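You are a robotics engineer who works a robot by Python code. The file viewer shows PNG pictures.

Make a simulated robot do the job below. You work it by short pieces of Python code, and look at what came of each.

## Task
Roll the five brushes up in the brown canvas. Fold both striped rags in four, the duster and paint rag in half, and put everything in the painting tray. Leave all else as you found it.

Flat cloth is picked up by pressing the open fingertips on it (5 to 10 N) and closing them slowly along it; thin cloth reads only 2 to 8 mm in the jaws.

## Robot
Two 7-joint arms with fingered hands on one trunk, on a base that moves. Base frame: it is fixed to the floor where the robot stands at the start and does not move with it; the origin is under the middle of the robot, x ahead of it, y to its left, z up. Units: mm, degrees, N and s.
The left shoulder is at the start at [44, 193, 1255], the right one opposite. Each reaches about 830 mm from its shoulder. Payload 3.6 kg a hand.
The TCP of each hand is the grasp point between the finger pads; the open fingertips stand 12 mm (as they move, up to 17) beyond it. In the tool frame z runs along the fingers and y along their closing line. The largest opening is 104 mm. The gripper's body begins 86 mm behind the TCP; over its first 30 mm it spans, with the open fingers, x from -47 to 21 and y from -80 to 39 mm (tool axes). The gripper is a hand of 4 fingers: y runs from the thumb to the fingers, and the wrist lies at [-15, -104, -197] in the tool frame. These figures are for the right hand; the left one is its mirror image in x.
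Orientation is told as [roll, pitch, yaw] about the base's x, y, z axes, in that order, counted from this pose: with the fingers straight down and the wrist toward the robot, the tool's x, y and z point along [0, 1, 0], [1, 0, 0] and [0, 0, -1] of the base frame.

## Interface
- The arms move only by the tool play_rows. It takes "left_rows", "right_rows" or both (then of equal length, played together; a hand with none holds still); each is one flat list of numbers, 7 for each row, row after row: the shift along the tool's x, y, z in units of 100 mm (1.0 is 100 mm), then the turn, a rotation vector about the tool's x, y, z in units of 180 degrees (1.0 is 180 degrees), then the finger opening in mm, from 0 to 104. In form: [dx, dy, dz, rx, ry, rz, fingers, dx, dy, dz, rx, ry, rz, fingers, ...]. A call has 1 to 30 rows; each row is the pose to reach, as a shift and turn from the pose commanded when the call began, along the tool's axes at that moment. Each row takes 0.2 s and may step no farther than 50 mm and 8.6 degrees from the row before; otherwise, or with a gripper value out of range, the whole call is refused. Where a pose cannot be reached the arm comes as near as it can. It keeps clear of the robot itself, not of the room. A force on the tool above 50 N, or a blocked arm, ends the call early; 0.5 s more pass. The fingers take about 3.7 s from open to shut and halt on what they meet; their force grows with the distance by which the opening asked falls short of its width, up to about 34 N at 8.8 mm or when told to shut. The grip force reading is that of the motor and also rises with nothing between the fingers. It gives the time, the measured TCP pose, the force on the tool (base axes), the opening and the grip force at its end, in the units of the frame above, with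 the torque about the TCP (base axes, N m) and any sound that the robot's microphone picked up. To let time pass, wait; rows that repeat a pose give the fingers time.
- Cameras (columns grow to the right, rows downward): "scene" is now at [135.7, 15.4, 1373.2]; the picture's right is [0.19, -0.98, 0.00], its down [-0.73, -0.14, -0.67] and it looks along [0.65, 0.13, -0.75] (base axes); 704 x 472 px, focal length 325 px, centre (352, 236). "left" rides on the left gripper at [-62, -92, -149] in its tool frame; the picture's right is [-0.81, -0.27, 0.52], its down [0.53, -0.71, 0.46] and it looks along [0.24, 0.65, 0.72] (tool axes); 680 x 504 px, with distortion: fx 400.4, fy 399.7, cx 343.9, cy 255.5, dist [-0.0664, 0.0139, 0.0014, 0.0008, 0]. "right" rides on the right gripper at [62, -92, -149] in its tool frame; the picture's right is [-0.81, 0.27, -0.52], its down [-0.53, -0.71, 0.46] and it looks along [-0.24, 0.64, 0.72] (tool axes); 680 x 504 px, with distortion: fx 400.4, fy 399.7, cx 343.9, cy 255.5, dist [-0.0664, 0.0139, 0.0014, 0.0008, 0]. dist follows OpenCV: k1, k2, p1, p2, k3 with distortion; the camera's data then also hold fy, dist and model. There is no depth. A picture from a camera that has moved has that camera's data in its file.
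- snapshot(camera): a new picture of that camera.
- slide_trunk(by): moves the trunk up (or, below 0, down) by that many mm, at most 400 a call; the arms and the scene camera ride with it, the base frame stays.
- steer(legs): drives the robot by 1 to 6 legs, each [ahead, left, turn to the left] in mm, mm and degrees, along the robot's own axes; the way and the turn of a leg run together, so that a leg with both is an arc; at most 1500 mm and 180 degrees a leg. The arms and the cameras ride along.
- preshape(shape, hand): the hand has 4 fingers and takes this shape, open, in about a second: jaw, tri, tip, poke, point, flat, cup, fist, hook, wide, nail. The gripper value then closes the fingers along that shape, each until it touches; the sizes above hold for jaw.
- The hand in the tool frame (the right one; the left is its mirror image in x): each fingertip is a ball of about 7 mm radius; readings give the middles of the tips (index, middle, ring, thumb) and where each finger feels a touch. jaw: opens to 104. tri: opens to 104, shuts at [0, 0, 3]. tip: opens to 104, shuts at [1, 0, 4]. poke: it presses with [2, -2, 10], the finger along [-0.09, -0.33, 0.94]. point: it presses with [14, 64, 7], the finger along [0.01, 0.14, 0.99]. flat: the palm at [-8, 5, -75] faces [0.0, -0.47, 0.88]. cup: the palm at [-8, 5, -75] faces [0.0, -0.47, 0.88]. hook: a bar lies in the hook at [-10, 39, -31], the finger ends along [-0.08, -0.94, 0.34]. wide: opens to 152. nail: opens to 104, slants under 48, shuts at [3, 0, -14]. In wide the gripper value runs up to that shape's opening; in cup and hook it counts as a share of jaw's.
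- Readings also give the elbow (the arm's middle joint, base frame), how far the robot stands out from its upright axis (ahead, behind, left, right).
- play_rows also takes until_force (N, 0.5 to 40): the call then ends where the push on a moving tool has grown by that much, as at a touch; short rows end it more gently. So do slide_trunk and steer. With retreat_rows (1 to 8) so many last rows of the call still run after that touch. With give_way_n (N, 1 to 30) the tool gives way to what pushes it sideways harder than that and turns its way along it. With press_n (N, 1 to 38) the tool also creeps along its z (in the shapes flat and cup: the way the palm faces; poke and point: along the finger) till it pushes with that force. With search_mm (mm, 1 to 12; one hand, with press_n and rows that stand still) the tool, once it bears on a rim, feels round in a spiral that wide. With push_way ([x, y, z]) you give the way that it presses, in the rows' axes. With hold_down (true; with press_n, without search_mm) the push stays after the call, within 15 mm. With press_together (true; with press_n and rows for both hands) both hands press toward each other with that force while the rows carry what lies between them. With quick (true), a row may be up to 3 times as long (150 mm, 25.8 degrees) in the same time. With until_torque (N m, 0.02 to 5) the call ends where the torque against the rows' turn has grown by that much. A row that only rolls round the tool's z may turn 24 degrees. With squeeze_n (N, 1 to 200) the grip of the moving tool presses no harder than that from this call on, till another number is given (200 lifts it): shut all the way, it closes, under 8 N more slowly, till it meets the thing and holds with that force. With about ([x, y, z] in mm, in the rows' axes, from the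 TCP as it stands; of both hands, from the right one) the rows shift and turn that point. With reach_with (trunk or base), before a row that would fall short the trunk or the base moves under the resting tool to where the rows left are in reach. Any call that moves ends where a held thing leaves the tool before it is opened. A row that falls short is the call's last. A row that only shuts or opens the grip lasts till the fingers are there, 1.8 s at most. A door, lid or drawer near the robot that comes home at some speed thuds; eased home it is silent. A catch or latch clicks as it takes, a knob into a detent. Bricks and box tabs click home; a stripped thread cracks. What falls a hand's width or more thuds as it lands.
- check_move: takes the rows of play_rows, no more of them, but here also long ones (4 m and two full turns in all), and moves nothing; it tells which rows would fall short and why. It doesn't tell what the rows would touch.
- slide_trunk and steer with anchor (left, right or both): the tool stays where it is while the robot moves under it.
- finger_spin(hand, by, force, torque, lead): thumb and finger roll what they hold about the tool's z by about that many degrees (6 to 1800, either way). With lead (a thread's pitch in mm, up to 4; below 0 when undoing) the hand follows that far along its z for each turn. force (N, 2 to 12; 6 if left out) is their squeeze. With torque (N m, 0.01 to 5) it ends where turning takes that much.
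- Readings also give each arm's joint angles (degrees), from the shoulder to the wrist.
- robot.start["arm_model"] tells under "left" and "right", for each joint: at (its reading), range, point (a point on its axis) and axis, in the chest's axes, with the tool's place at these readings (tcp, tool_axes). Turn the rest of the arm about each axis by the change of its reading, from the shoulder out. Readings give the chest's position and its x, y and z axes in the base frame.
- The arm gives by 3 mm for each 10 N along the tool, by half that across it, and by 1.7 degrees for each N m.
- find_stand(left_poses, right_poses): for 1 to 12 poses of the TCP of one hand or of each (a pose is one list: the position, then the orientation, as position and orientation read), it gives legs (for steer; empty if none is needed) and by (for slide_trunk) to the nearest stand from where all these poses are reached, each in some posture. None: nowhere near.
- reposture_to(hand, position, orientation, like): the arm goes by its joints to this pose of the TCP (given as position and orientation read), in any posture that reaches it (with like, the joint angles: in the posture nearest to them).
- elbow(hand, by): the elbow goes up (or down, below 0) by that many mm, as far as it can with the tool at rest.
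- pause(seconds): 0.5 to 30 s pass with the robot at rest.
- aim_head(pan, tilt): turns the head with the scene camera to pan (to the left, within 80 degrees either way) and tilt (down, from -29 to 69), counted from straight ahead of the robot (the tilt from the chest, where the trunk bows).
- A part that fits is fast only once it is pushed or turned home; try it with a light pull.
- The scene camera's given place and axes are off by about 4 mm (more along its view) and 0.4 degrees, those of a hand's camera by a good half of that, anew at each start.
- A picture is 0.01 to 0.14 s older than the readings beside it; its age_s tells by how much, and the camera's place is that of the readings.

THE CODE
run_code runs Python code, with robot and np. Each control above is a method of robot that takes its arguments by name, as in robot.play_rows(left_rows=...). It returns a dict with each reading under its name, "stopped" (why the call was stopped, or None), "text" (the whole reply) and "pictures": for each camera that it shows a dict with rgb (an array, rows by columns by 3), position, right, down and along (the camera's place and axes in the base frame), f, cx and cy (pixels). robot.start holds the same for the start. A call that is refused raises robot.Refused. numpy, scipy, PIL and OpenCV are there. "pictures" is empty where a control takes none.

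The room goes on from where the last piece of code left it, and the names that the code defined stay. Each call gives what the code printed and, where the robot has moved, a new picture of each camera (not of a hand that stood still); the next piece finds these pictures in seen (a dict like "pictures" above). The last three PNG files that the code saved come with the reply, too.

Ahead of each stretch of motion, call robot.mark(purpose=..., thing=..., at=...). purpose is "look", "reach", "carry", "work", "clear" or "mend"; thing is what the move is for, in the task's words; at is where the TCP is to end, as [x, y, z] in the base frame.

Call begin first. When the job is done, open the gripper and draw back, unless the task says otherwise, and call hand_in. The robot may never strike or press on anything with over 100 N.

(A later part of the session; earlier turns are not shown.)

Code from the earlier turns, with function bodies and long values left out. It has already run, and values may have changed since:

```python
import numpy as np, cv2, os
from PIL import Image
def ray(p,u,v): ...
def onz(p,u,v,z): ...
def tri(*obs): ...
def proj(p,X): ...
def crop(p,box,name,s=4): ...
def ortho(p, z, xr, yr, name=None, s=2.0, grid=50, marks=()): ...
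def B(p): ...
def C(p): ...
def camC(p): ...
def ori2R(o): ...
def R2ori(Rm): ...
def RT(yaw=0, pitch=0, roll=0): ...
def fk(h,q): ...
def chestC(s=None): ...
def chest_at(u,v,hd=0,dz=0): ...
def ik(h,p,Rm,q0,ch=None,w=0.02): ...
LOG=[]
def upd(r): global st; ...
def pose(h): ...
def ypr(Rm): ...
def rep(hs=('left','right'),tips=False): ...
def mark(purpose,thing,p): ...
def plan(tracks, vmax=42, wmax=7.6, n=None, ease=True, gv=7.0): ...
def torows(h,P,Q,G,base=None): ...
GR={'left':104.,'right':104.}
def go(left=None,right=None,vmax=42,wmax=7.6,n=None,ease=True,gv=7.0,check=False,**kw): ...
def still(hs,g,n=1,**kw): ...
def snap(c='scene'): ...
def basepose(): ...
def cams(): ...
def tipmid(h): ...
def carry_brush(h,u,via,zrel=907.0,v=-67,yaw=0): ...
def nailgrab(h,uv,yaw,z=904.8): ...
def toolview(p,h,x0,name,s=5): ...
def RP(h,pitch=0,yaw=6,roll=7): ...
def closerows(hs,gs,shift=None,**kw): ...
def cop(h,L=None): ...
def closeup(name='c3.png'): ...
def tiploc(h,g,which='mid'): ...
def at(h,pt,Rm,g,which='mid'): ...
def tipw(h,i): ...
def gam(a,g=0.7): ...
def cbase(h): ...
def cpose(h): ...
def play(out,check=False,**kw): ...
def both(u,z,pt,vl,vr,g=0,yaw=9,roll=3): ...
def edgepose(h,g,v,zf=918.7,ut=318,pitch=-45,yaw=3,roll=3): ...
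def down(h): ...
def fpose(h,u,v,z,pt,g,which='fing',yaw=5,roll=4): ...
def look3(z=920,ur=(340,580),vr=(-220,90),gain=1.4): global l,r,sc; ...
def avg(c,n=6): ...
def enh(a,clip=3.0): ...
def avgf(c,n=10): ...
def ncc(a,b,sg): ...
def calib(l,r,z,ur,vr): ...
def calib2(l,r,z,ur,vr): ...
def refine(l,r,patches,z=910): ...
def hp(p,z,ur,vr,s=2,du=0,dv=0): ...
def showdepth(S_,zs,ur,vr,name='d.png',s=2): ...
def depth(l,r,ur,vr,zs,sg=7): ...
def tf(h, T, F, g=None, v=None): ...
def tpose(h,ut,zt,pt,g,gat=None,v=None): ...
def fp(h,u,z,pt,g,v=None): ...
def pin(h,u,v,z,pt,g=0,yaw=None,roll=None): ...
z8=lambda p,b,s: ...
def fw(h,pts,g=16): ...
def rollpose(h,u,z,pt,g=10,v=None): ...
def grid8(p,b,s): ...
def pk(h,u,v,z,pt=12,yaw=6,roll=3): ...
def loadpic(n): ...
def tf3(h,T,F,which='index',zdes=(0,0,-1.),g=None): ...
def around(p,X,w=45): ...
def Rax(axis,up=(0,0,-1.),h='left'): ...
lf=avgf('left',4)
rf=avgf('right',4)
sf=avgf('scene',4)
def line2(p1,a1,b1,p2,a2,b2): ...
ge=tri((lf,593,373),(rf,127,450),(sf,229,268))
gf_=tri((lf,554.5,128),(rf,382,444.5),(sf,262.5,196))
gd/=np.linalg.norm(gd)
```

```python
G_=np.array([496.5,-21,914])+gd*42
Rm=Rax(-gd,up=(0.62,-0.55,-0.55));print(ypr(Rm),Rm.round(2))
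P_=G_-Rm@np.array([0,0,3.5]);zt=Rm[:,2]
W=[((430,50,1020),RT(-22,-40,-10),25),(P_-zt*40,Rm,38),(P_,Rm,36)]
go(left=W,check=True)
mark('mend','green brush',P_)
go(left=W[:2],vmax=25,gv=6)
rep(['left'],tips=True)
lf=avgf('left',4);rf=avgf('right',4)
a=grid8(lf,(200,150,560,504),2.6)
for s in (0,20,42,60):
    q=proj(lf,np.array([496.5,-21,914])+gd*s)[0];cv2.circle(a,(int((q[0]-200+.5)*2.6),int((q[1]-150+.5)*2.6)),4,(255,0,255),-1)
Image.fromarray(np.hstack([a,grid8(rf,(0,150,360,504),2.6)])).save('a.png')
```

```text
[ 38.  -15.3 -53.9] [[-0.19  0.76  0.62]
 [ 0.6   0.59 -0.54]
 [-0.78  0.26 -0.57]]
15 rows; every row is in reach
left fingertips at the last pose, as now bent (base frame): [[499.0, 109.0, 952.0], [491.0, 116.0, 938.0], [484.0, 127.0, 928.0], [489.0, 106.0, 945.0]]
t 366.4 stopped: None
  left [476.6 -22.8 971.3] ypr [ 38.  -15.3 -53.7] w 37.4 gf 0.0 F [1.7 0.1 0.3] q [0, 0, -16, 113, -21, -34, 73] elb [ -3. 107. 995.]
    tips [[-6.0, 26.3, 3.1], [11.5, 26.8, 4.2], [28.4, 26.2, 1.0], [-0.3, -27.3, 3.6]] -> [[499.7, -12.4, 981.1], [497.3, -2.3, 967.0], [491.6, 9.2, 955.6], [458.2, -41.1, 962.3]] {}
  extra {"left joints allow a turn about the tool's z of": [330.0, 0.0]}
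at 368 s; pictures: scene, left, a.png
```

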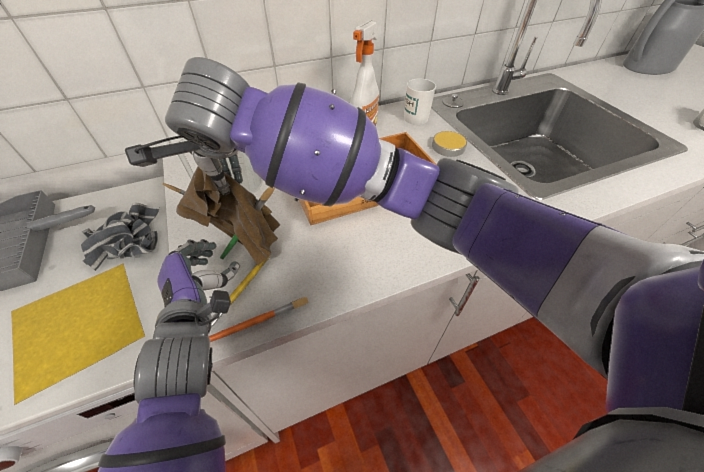

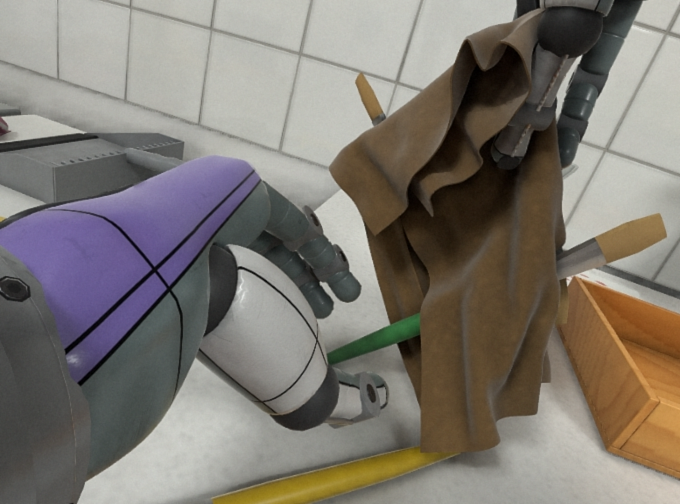

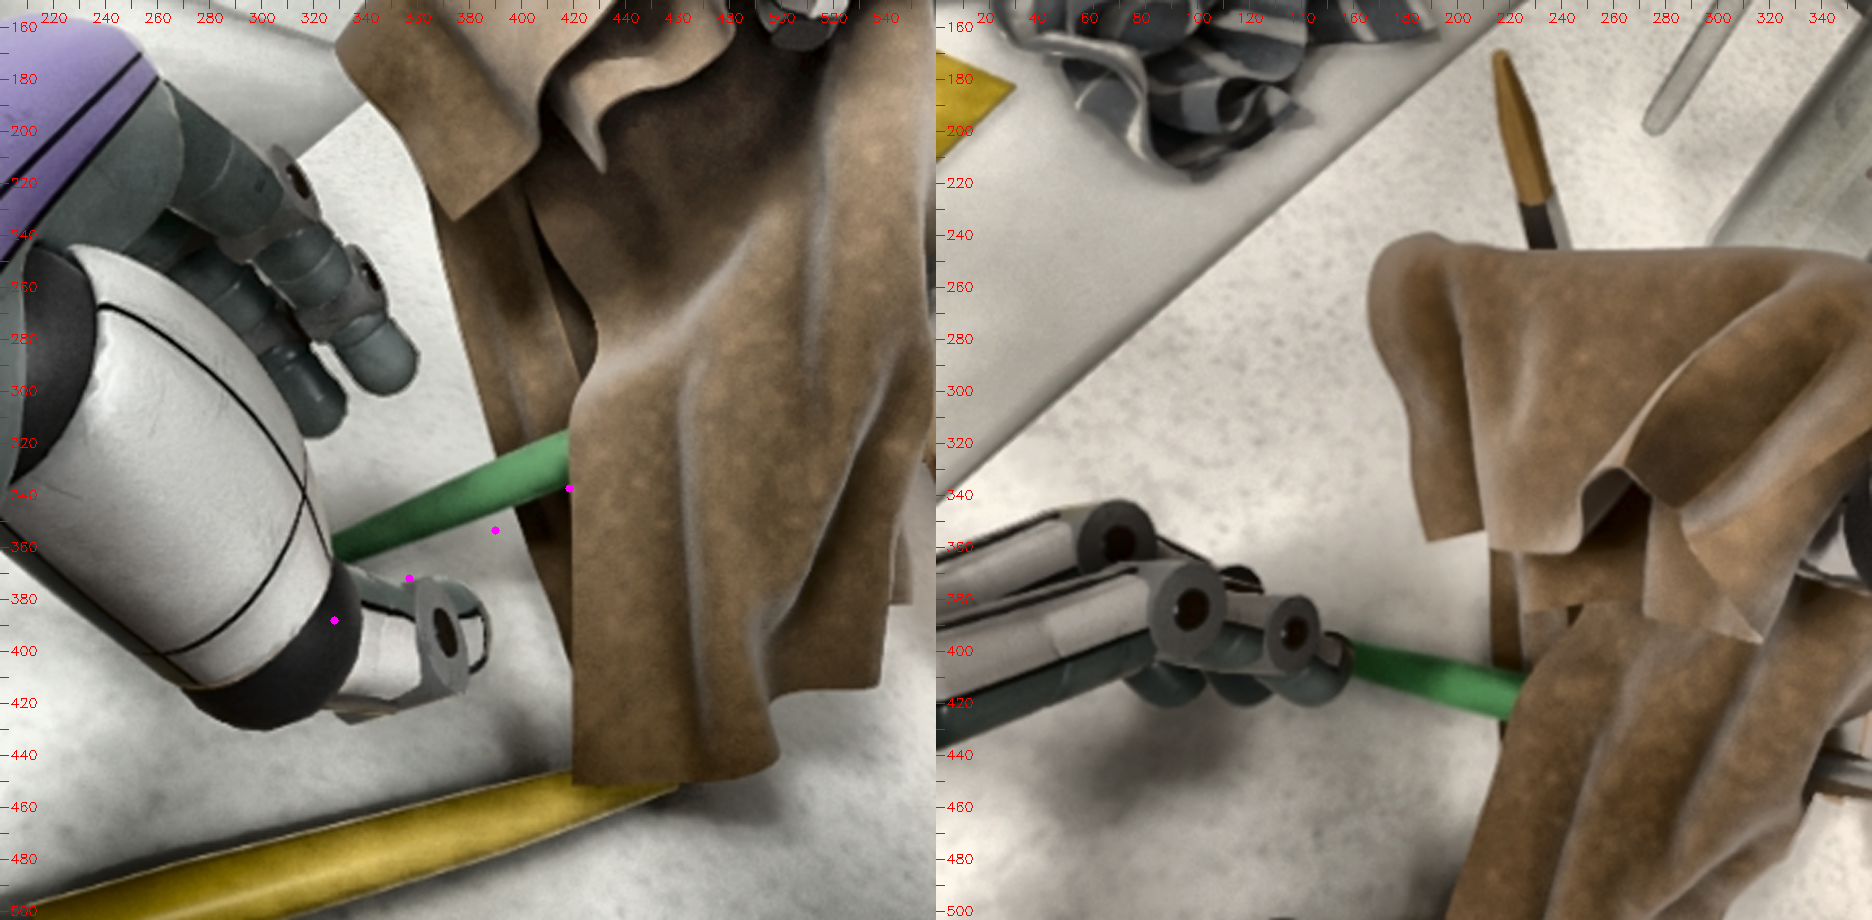

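```python
lf=snap('left');rf=snap('right');sf=snap('scene')
def greenline(p,box):
    im=p['rgb'].astype(float);m=(im[...,1]>im[...,0]*1.25)&(im[...,1]>im[...,2]*1.15)&(im[...,1]>30)
    mm=np.zeros_like(m);mm[box[1]:box[3],box[0]:box[2]]=True;m&=mm
    ys,xs=np.nonzero(m);P=np.stack([xs,ys],1).astype(float);c=P.mean(0);u_,s_,vt=np.linalg.svd(P-c,full_matrices=False);t=(P-c)@vt[0]
    return c+vt[0]*t.min(),c+vt[0]*t.max()
def plane(p,a,b):
    o,da=ray(p,*a);_,db=ray(p,*b);n=np.cross(da,db);n/=np.linalg.norm(n);return n,n@o
ls=[(lf,greenline(lf,(320,300,430,380))),(rf,greenline(rf,(150,380,240,440))),(sf,greenline(sf,(210,230,250,275)))]
print([l[1] for l in ls])
PL=[plane(p,*ab) for p,ab in ls];Nn=np.array([q[0] for q in PL]);dd=np.array([q[1] for q in PL])
for z in (914,930,947,965):
    x=np.linalg.lstsq(Nn[:,:2],dd-Nn[:,2]*z,rcond=None)[0];print(z,x.round(1),(Nn@np.r_[x,z]-dd).round(1))
```

```text
[(array([426.32444944, 312.32172003]), array([333.7631415 , 346.35582461])), (array([163.40446323, 378.90968483]), array([234.97478006, 405.45940368])), (array([235.73464476, 232.38827513]), array([220.51158519, 251.40943311]))]
914 [544.2 -15.7] [ 2.8 -0.7 -3.4]
930 [541.3 -28.9] [ 2.7 -0.7 -3.2]
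947 [538.2 -43. ] [ 2.6 -0.6 -3.1]
965 [534.9 -57.9] [ 2.4 -0.6 -2.9]
at 371 s; pictures: none, as the robot has not moved
```

```python
upd(robot.pause(seconds=3));rep(['right'],tips=True)
def gmeas():
    global lf,rf,sf
    lf=snap('left');rf=snap('right');sf=snap('scene')
    ls=[(lf,greenline(lf,(280,250,470,420))),(rf,greenline(rf,(100,300,280,470))),(sf,greenline(sf,(200,210,260,280)))]
    PL=[plane(p,*ab) for p,ab in ls];Nn=np.array([q[0] for q in PL]);dd=np.array([q[1] for q in PL]);o=[]
    for z in (914,947,965):
        x=np.linalg.lstsq(Nn[:,:2],dd-Nn[:,2]*z,rcond=None)[0];print(z,x.round(1),(Nn@np.r_[x,z]-dd).round(1));o.append(np.r_[x,z])
    return o
o=gmeas();o=gmeas()
Image.fromarray(np.hstack([grid8(lf,(260,50,680,504),2),grid8(rf,(60,50,480,504),2)])).save('a.png')
```

```text
t 377.1 stopped: None
  right [ 544.8  -60.7 1069.8] ypr [ 5.9 -5.   0.2] w 0.0 gf 9.4 F [ 0.2  0.  -0.3] q [67, 14, -58, 94, 24, -88, 52] elb [ 286. -323. 1161.]
    tips [[6.8, 1.9, 4.0], [-12.0, 2.7, 5.2], [-27.5, -1.2, -0.5], [-0.2, -8.6, 3.7]] -> [[546.4, -53.7, 1066.0], [549.2, -72.3, 1064.8], [546.4, -88.2, 1070.1], [536.6, -61.8, 1065.4]] {}
  extra {'left_mean force': [1.62, 0.51, 0.25], 'right_mean force': [0.13, 0.0, -0.28]}
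914 [542.8 -16.5] [ 2.7 -0.5 -3. ]
947 [536.9 -42.7] [ 2.7 -0.5 -3.1]
965 [533.7 -57. ] [ 2.8 -0.5 -3.2]
914 [542.5 -16.7] [ 2.6 -0.5 -3. ]
947 [536.8 -43. ] [ 2.6 -0.5 -3. ]
965 [533.6 -57.3] [ 2.7 -0.5 -3.1]
at 378 s; pictures: scene, a.png
```

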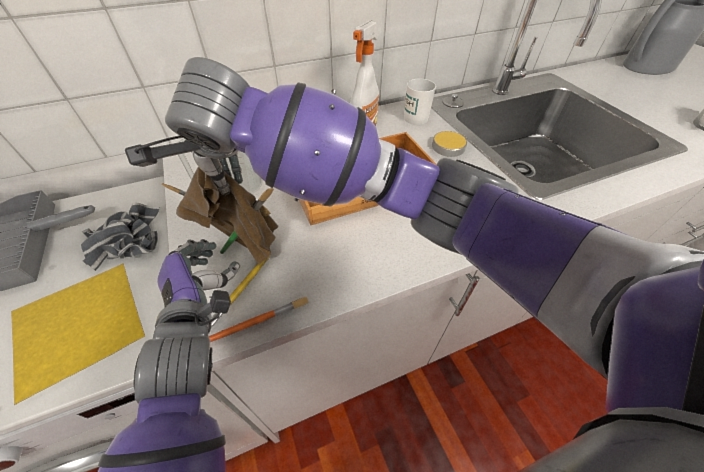

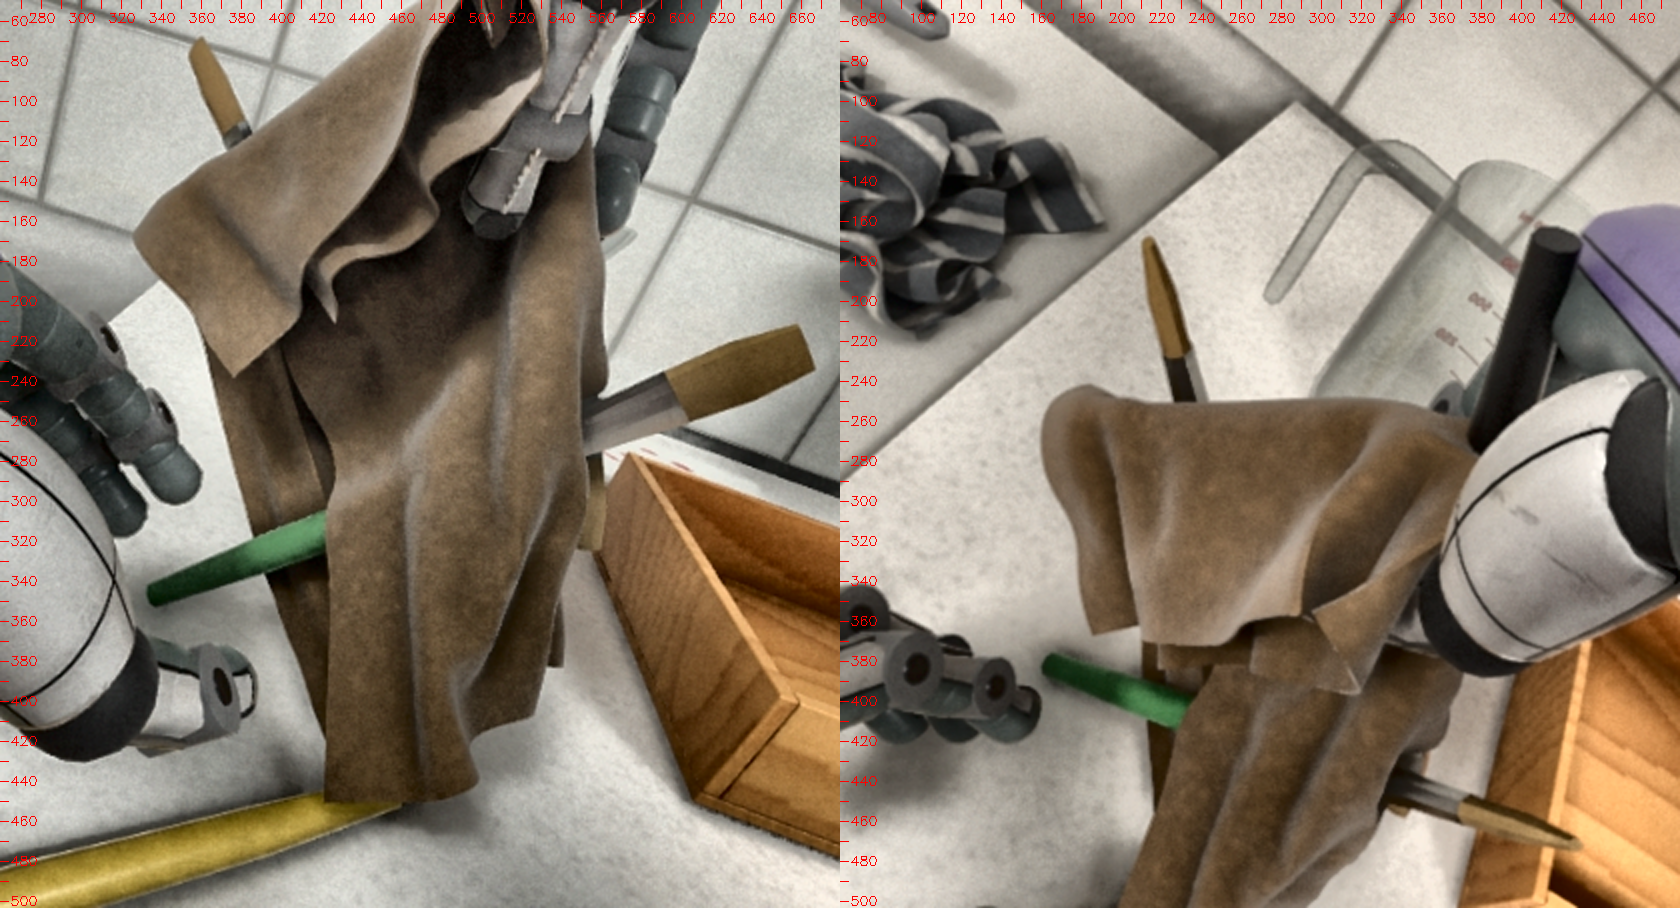

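```python
ge=tri((lf,334,347),(rf,162,381));gf_=tri((lf,597,247),(rf,371,454));print(ge,gf_)
gd=gf_[0]-ge[0];print(np.linalg.norm(gd));gd/=np.linalg.norm(gd);print(gd)
G_=ge[0]+gd*41
Rm=Rax(-gd,up=(0.50,-0.62,-0.58));print(ypr(Rm),Rm.round(2),G_)
P_=G_-Rm@np.array([0,0,3.3]);zt=Rm[:,2]
W=[(P_-zt*28,Rm,34),(P_,Rm,32)]
mark('mend','green brush',P_)
r_=go(left=W,check=True)
if 'every row' in r_['text']:
    go(left=W,vmax=16,gv=6)
    still('left',0,4,squeeze_n=16)
rep(['left'],tips=True)
lf=avgf('left',4);rf=avgf('right',4)
Image.fromarray(np.hstack([grid8(lf,(200,150,560,504),2.4),grid8(rf,(60,150,420,504),2.4)])).save('a.png')
```

```text
(array([543.7, -10.6, 905. ]), [1.4, 1.4]) (array([ 521.1, -115.8, 1034.3]), [1.5, 1.5])
168.21501122075875
[-0.13435186 -0.62539008  0.76865911]
[ 20.1 -23.9 -57.2] [[ 0.13  0.86  0.49]
 [ 0.63  0.31 -0.71]
 [-0.77  0.41 -0.49]] [538.19157365 -36.24099344 936.51502331]
5 rows; every row is in reach
left fingertips at the last pose, as now bent (base frame): [[544.0, 140.0, 951.0], [543.0, 151.0, 938.0], [540.0, 163.0, 927.0], [504.0, 114.0, 926.0]]
STOPPED stopped in row 3 (left hand): the held thing left the tool; the commanded pose is now the measured one
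t 382.7 stopped: stopped in row 3 (left hand): the held thing left the tool; the commanded pose is now the measured one
  left [537.  -34.  938.3] ypr [ 20.2 -23.6 -57.6] w 0.0 gf 0.0 F [1.9 0.3 0.2] q [18, 18, -28, 88, -2, -8, 74] elb [  89.  200. 1017.]
    tips [[-5.9, 5.4, 3.2], [10.7, 2.2, 4.3], [27.5, 3.5, -0.4], [-0.6, -7.8, 2.2]] -> [[542.4, -38.2, 943.5], [542.4, -29.7, 928.8], [543.4, -15.5, 918.6], [531.3, -38.4, 934.6]] {}
  extra {'left_mean force': [1.78, 0.9, 0.27], 'right_mean force': [-0.06, -0.08, -0.36], "left joints allow a turn about the tool's z of": [290.0, -210.0], 'stopped in row 3 (left hand)': 'the held thing left the tool; the commanded pose is now the measured one'}
at 384 s; pictures: scene, left, a.png
```

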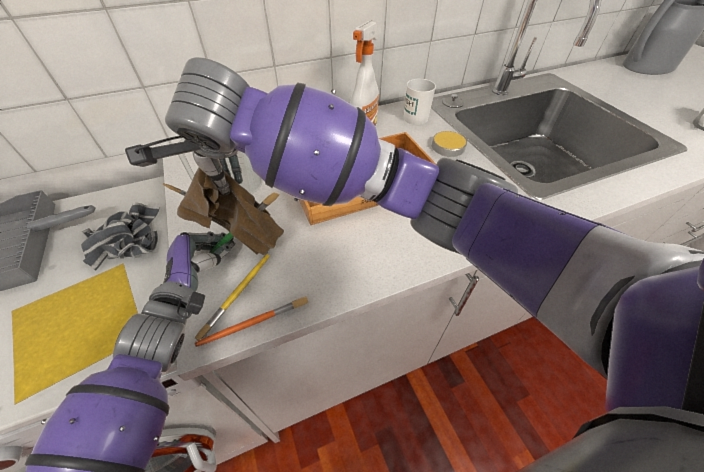

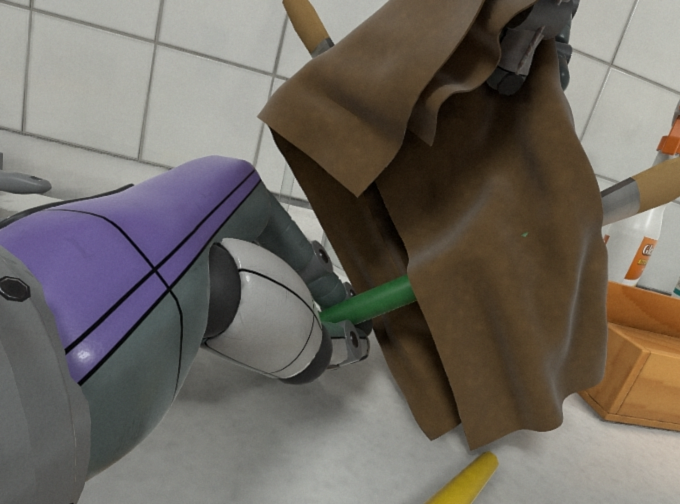

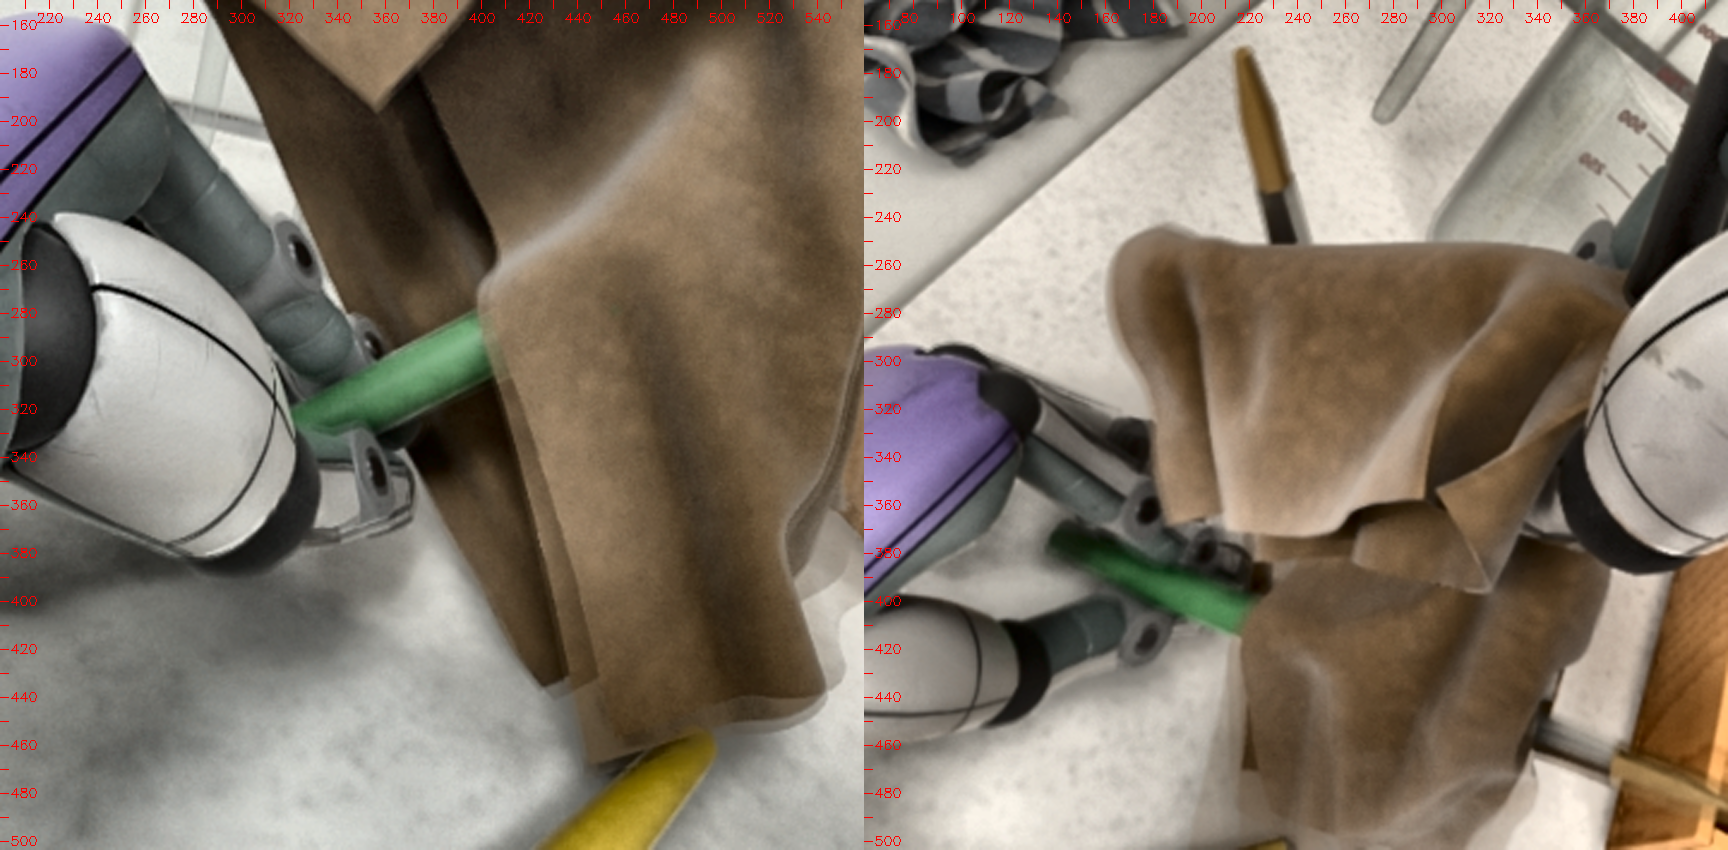

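```python
GR['left']=0.
pl,Rl=cpose('left')
go(left=[(pl,Rl,26),(pl-Rl[:,2]*9,Rl,30)],gv=8,vmax=6)
upd(robot.pause(seconds=1.5))
rep(['left'],tips=True)
lf=avgf('left',3);rf=avgf('right',3);sf=avgf('scene',3)
Image.fromarray(np.hstack([grid8(lf,(260,150,680,450),2.2),grid8(rf,(80,204,500,504),2.2)])).save('a.png')
```

```text
t 391.9 stopped: None
  left [532.8 -27.7 942.8] ypr [ 20.2 -23.6 -57.6] w 29.7 gf 0.1 F [ 2.1 -0.1  0. ] q [17, 20, -28, 90, -1, -8, 75] elb [  85.  207. 1018.]
    tips [[-6.2, 21.7, 4.4], [10.4, 21.5, 4.0], [28.6, 22.4, 0.5], [0.0, -23.2, 2.2]] -> [[552.8, -27.8, 954.1], [554.6, -17.3, 941.4], [556.1, -3.3, 929.4], [513.9, -36.6, 932.4]] {}
  extra {'left_mean force': [1.94, 0.65, 0.01], 'right_mean force': [-0.08, -0.07, -0.39]}
at 394 s; pictures: scene, left, a.png
```

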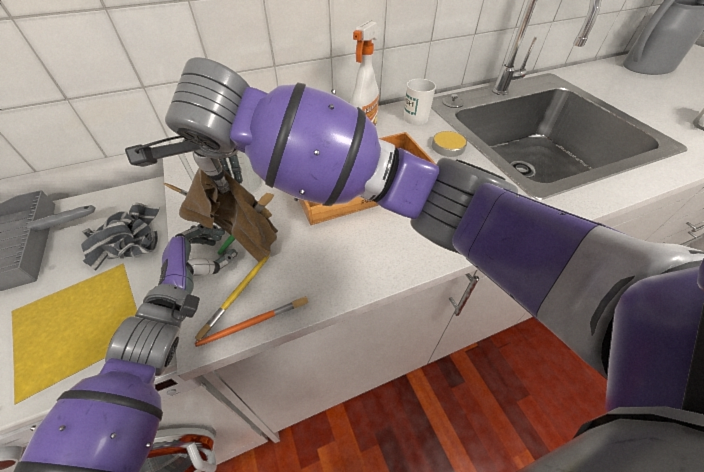

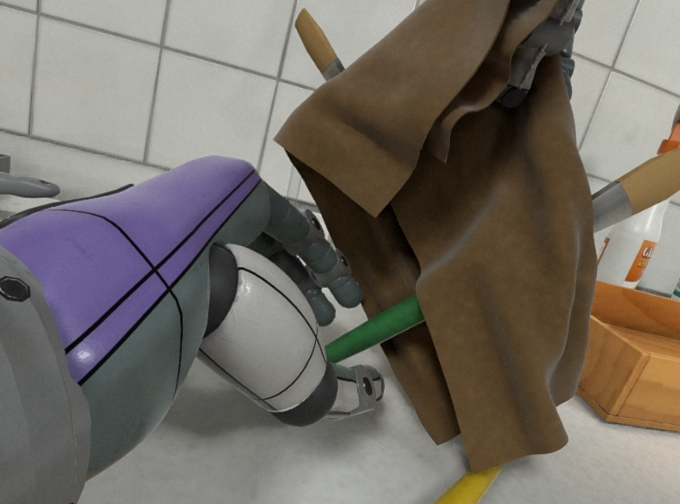

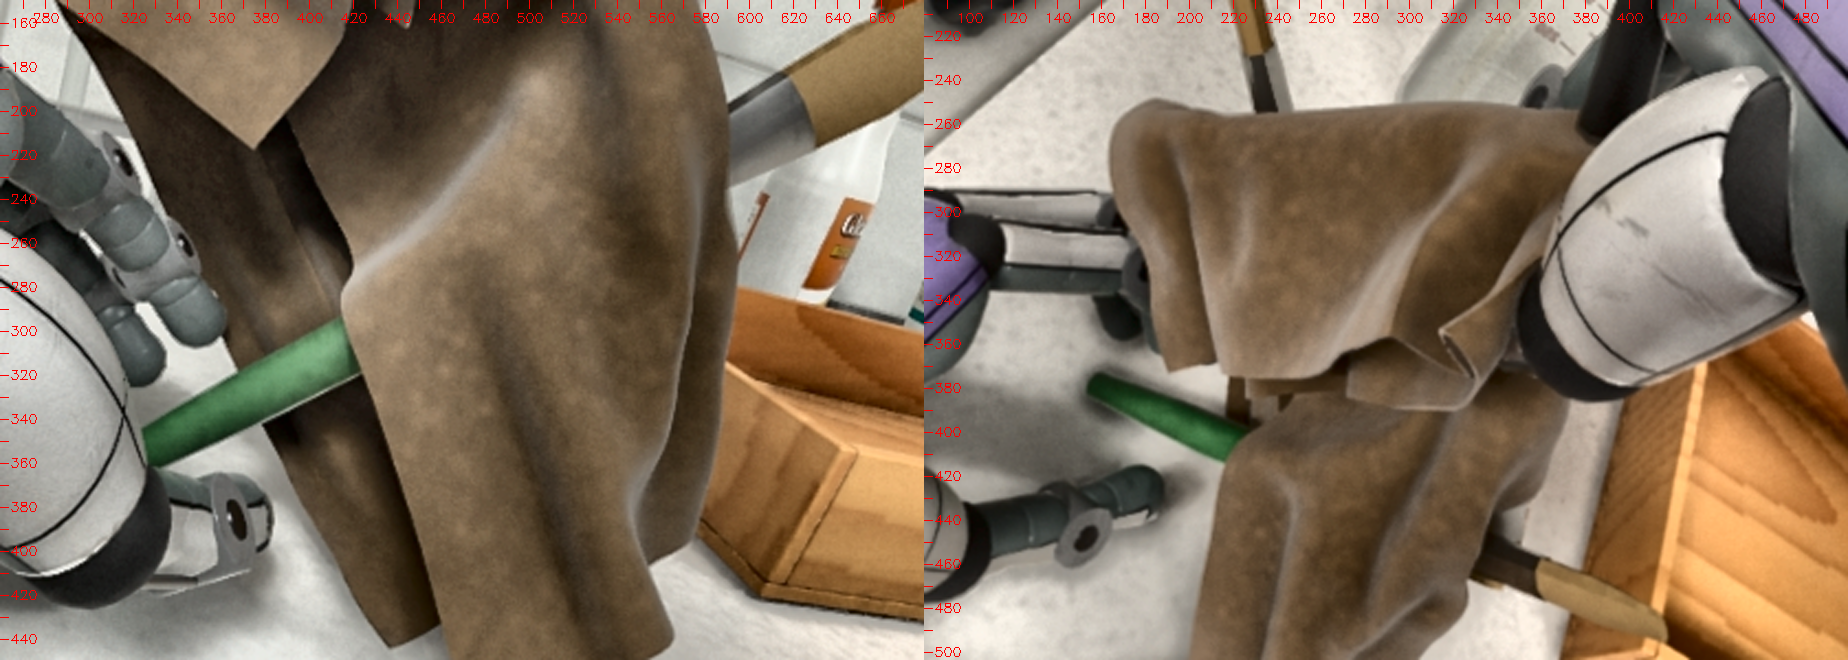

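```python
print('thumb pred',proj(rf,tipw('left',3)),proj(lf,tipw('left',3)),'index',proj(lf,tipw('left',0)),'mid',proj(lf,tipw('left',1)),'ring',proj(rf,tipw('left',2)))
print('end',onz(rf,156,378,913.5),'ferrule',tri((lf,623,200),(rf,358,468)))
n1,d1=plane(lf,(325,352),(417,307));n2,d2=plane(rf,(156,378),(220,406))
pl,Rl=pose('left')
for xx in (-6,0,11):
    X=np.linalg.solve(np.array([n1,n2,Rl[:,0]]),[d1,d2,Rl[:,0]@pl+xx]);print(xx,X.round(1),(Rl.T@(X-pl)).round(1))
print((Rl.T@n1).round(2),(Rl.T@n2).round(2))
```

```text
thumb pred [[179.33165347 430.5719104 ]] [[365.41024531 376.1213742 ]] index [[349.95732442 290.24920221]] mid [[323.06542226 306.9295751 ]] ring [[173.49206185 351.09707265]]
end [540.04706884  -4.6596726  913.5       ] ferrule (array([ 512. , -112. , 1031.5]), [1.5, 1.5])
-6 [534.8 -37.6 942.9] [-6.  -1.4  8.1]
0 [535.7 -33.6 938.6] [ 0.  -1.   7.7]
11 [537.4 -26.2 930.6] [11.  -0.5  7.2]
[ 0.07 -0.87  0.49] [ 0.04 -0.98 -0.18]
at 394 s; pictures: none, as the robot has not moved
```

```python
pl,Rl=cpose('left')
go(left=[(pl-Rl[:,1]*2-Rl[:,2]*0.5,Rl,20)],gv=5)
still('left',0,4,squeeze_n=14)
rep(['left'],tips=True)
lf=avgf('left',3);rf=avgf('right',3)
Image.fromarray(np.hstack([grid8(lf,(260,150,680,450),2.2),grid8(rf,(80,204,500,504),2.2)])).save('a.png')
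```

```text
STOPPED stopped in row 3 (left hand): the held thing left the tool; the commanded pose is now the measured one
t 400.1 stopped: stopped in row 3 (left hand): the held thing left the tool; the commanded pose is now the measured one
  left [530.5 -27.6 941.7] ypr [ 20.2 -23.6 -57.5] w 0.0 gf 9.6 F [2.  0.3 0.2] q [17, 20, -28, 90, -1, -8, 75] elb [  83.  208. 1018.]
    tips [[-6.2, 5.9, 3.2], [10.5, 7.3, 3.8], [26.8, 2.9, 0.0], [0.4, -5.8, 3.5]] -> [[536.4, -31.9, 947.3], [540.1, -21.5, 934.6], [536.5, -10.0, 922.1], [527.3, -31.7, 937.3]] {}
  extra {'left_mean force': [1.96, 0.96, 0.33], 'right_mean force': [-0.09, -0.1, -0.41], "left joints allow a turn about the tool's z of": [290.0, -220.0], 'stopped in row 3 (left hand)': 'the held thing left the tool; the commanded pose is now the measured one'}
at 401 s; pictures: scene, left, a.png
```

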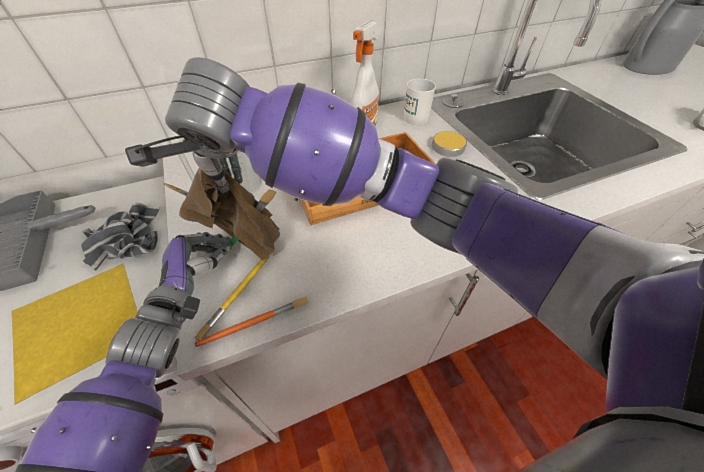

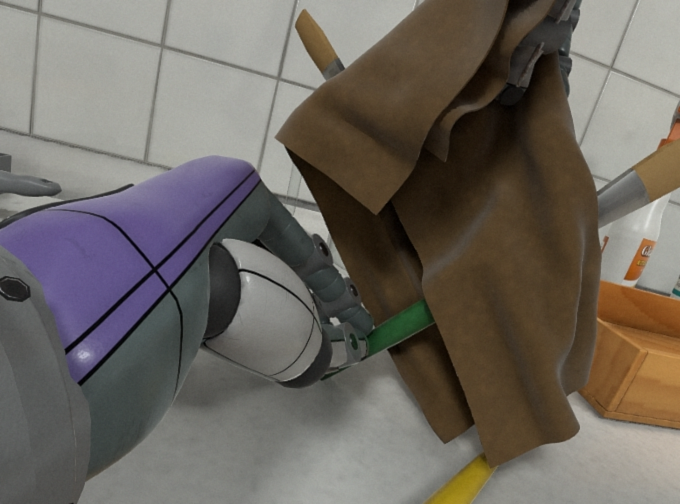

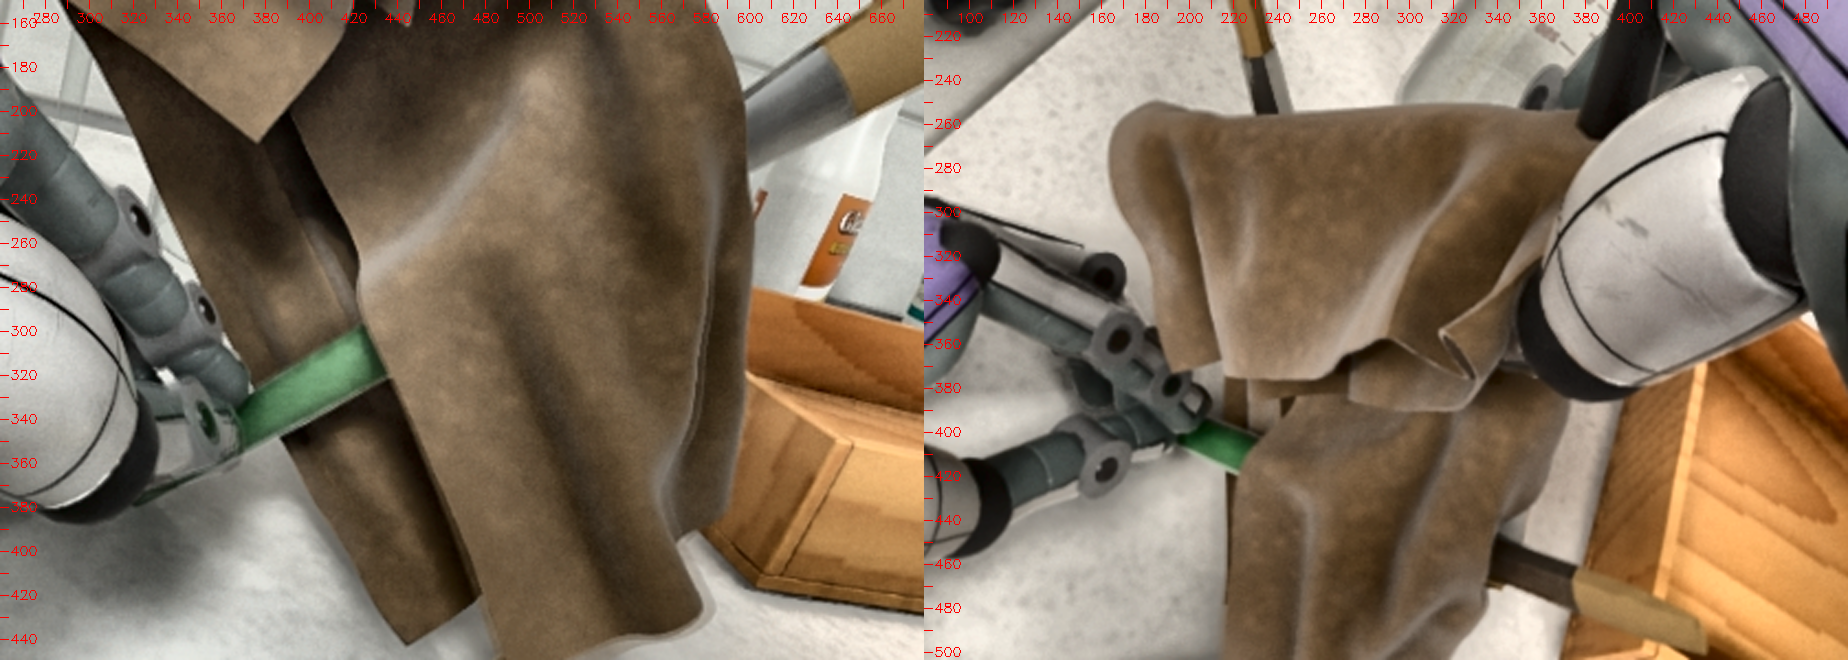

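```python
GR['left']=0.
for L in LOG[:40]:
    if 'right_gripper_width' in L:
        print(L['clock'],C(L['right_position']).round(1),L['right_gripper_width'],L['right_grip_force'],L.get('right_shape'),C(L['right_force']).round(1),L.get('right_touch'))
```

```text
3.3 [ 329.1 -504.6 1035.4] 103.6 0.1 jaw [ 0.2 -0.3 -0.1] None
4.5 [ 329.2 -504.1 1084.6] 103.6 0.0 jaw [ 0.  -0.6  0.1] None
6.4 [ 329.  -504.3 1085.6] 103.6 0.1 jaw [ 0.2 -0.2  0.1] None
7.3 [ 329.  -504.3 1085.7] 97.6 0.0 nail [ 0.2 -0.3  0.2] None
10.9 [ 469.8 -300.6  953.9] 24.8 0.1 nail [ 0.  -0.2 -0.1] None
12.1 [ 472.6 -304.4  907.6] 25.2 0.0 nail [ 0.1 -0.   0.2] None
13.1 [ 473. -304.  904.] 25.2 0.2 nail [ 0.4 -0.2  0. ] None
15.5 [ 472.9 -304.2  903.3] 7.3 5.6 nail [ 1.  -0.8  2.6] [[3.6, 5.8, -13.7], None, None, [2.6, -7.3, -13.9]]
16.6 [ 473.2 -304.4  926. ] 7.0 5.0 nail [ 0.3 -0.2 -0.3] [[4.5, 5.2, -13.3], None, None, [3.7, -6.6, -13.2]]
18.9 [490.6 -70.6 907.8] 7.0 5.2 nail [-0.  -0.1  0. ] [[4.4, 4.9, -12.7], None, None, [2.9, -6.3, -13.2]]
20.2 [490.6 -70.9 908. ] 22.0 0.1 nail [-0.  -0.1  0. ] None
24.0 [ 507.  -571.9  944.1] 24.1 0.1 nail [ 0.1 -0.1  0.1] None
25.1 [ 512.4 -574.4  904.9] 24.1 0.1 nail [0.3 0.  0.1] None
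25.9 [ 512.2 -574.5  903. ] 24.5 0.1 nail [ 0.1 -0.6  1.9] [[5.8, 15.1, -6.2], None, None, None]
27.9 [ 512.3 -574.4  902.4] 8.4 5.3 nail [ 0.6 -0.4  2.7] [[3.6, 8.0, -12.8], None, None, [3.0, -6.3, -14.8]]
28.9 [ 511.9 -574.1  925.4] 8.0 5.1 nail [ 0.1 -0.  -0.4] [[2.5, 4.8, -13.8], None, None, [2.6, -7.1, -15.0]]
33.1 [506.7 -70.3 919.2] 7.3 5.2 nail [ 0.2 -0.5 -0.2] [[3.1, 4.6, -14.0], None, None, [2.8, -7.6, -14.4]]
34.6 [506.6 -70.3 919.6] 19.9 0.2 nail [ 0.2 -0.3 -0.3] None
38.9 [ 499.  -635.1  934.4] 22.8 0.1 nail [-0.1  0.1  0. ] None
40.1 [ 498.5 -636.8  909.1] 24.1 0.1 nail [-1.4  1.   8.6] [[1.2, 34.2, -12.5], None, None, None]
40.9 [ 498.3 -636.1  910. ] 22.8 0.0 nail [-0.7  0.3  3.3] [[1.0, 34.6, -11.4], None, None, None]
43.3 [ 498.2 -635.9  908.2] 5.9 4.9 nail [ 0.7 -0.3  3.1] [[0.5, 4.7, -7.4], None, None, [-1.1, -7.3, -8.1]]
44.3 [ 497.6 -636.2  930.9] 5.6 4.5 nail [-0.  -0.1 -0.3] [[0.6, 4.1, -6.5], None, None, [-0.1, -7.4, -7.1]]
48.8 [521.3 -71.  917.4] 5.6 5.0 nail [0. 0. 0.] [[-0.4, 3.4, -8.3], None, None, [-0.7, -9.6, -7.4]]
50.1 [521.8 -71.  916.9] 20.3 0.1 nail [ 0.  -0.2  0. ] None
54.6 [ 499.8 -670.1  934.4] 21.3 0.1 nail [ 0.1 -0.1  0. ] None
55.5 [ 502.  -670.3  904.7] 21.3 0.0 nail [ 0.1 -0.1  0.2] None
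56.5 [ 502.  -670.6  903.1] 21.7 0.1 nail [ 0.5 -0.1  2.3] [[2.5, 26.9, -9.3], None, None, None]
58.5 [ 502.  -669.9  903.1] 8.4 5.0 nail [ 0.1 -0.3  2.3] [[3.8, 4.2, -15.0], None, None, [3.0, -5.3, -14.8]]
59.6 [ 501.3 -670.1  926.5] 8.0 5.1 nail [ 0.2 -0.4 -0.2] [[3.5, 5.2, -15.0], None, None, [2.8, -5.8, -15.4]]
64.2 [500.6 -70.7 916.3] 7.7 5.3 nail [ 0.3 -0.1  0.2] [[3.0, 4.5, -14.0], None, None, [2.8, -5.8, -14.9]]
65.6 [500.6 -70.1 916.5] 19.6 0.0 nail [ 0.2 -0.3  0.2] None
66.8 [545.2 -64.4 955. ] 22.4 0.1 nail [ 0.1 -0.3 -0.2] None
68.5 [625.1 -53.9 905.9] 22.4 0.0 nail [ 0.   0.  -0.1] None
69.2 [625.  -53.9 904.9] 22.8 0.0 nail [-0.8 -0.1  3.4] [None, None, None, [-1.5, -21.4, -7.9]]
71.0 [625.  -53.9 904.2] 6.6 4.9 nail [-0.3 -0.4  3.5] [[3.6, 5.4, -14.5], None, None, [1.9, -9.2, -12.6]]
72.1 [625.6 -54.3 926.5] 6.3 5.0 nail [ 0.   0.  -0.1] [[3.7, 3.6, -13.1], None, None, [2.7, -7.5, -14.5]]
73.7 [516.3 -69.8 918.2] 6.3 5.2 nail [ 0.1 -0.1  0.2] [[4.2, 4.2, -12.2], None, None, [3.7, -7.2, -13.9]]
75.3 [516.4 -69.8 918.6] 18.2 0.0 nail [ 0.1 -0.   0.2] None
76.7 [ 550.2 -131.5  985.4] 33.9 0.0 nail [-0.1  0.1 -0.1] None
at 401 s; pictures: none, as the robot has not moved
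```

```python
for L in LOG[3:12]: print(L['right_gripper_width'],L['right_fingertips'])
pl,Rl=cpose('left')
mark('mend','green brush',pl-Rl[:,2]*50+[0,0,12])
go(left=[(pl-Rl[:,2]*50+[0,0,12],Rl,20)],vmax=20)
upd(robot.preshape(shape='nail',hand='left'));GR['left']=104.
rep(tips=True)
o=gmeas()
print('end',)
Image.fromarray(np.hstack([grid8(lf,(260,50,680,504),2),grid8(rf,(60,50,480,504),2)])).save('a.png')
```

```text
97.6 [[0.0, 57.4, 2.3], [-8.4, -3.2, -42.8], [-24.8, -6.8, -50.0], [-0.6, -59.1, 1.7]]
24.8 [[3.0, 17.1, -15.0], [-8.1, -3.7, -48.1], [-25.7, -7.2, -55.3], [1.6, -20.6, -15.8]]
25.2 [[1.9, 19.1, -14.3], [-8.7, -3.8, -46.8], [-25.0, -6.8, -54.8], [2.2, -19.8, -15.2]]
25.2 [[1.9, 19.1, -14.3], [-8.7, -3.8, -46.8], [-25.0, -6.8, -54.8], [2.2, -19.8, -15.2]]
7.3 [[3.3, 9.9, -14.2], [-7.4, -2.9, -56.9], [-25.5, -5.2, -64.3], [3.7, -12.4, -15.8]]
7.0 [[3.3, 9.9, -14.2], [-7.4, -2.9, -56.9], [-25.5, -5.2, -64.3], [3.7, -12.4, -15.8]]
7.0 [[3.3, 9.9, -14.2], [-7.4, -2.9, -56.9], [-25.5, -5.2, -64.3], [3.7, -12.4, -15.8]]
22.0 [[3.1, 17.9, -12.8], [-7.5, -3.9, -49.1], [-25.3, -6.7, -57.5], [1.9, -18.6, -14.6]]
24.1 [[2.6, 19.7, -13.2], [-8.3, -3.9, -47.5], [-25.6, -7.4, -55.9], [2.5, -20.1, -15.1]]
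t 403.9 stopped: None
  left [505.8   8.1 978.8] ypr [ 20.2 -23.6 -57.6] w 96.6 gf 0.1 F [2.1 0.1 0.1] q [13, 28, -26, 103, 3, -13, 77] elb [  60.  252. 1031.]
    tips [[-1.9, 57.4, 2.3], [9.1, -4.6, -44.8], [24.7, -7.5, -52.7], [-0.2, -58.6, 1.5]] -> [[556.1, 23.4, 1002.1], [481.0, 44.5, 991.9], [476.6, 58.9, 982.6], [456.1, -11.6, 954.8]] {}
  right [ 545.   -60.7 1069.8] ypr [ 5.9 -5.1  0.2] w 0.0 gf 8.7 F [ 0.1 -0.1 -0.3] q [67, 14, -58, 94, 24, -87, 52] elb [ 285. -323. 1162.]
    tips [[6.1, 3.2, 3.4], [-12.4, 3.1, 4.9], [-28.5, -1.1, -1.1], [0.7, -6.5, 2.6]] -> [[547.8, -54.2, 1066.7], [549.7, -72.6, 1065.2], [546.7, -89.1, 1070.7], [538.7, -60.6, 1066.6]] {'right_touch': [[9.9, 14.2, -51.3], None, None, None]}
914 [540.7 -22.1] [ 3.1  0.5 -2.7]
947 [533.5 -47.3] [ 2.9  0.5 -2.5]
965 [529.6 -61.1] [ 2.7  0.5 -2.4]
end
at 404 s; pictures: scene, left, a.png
```

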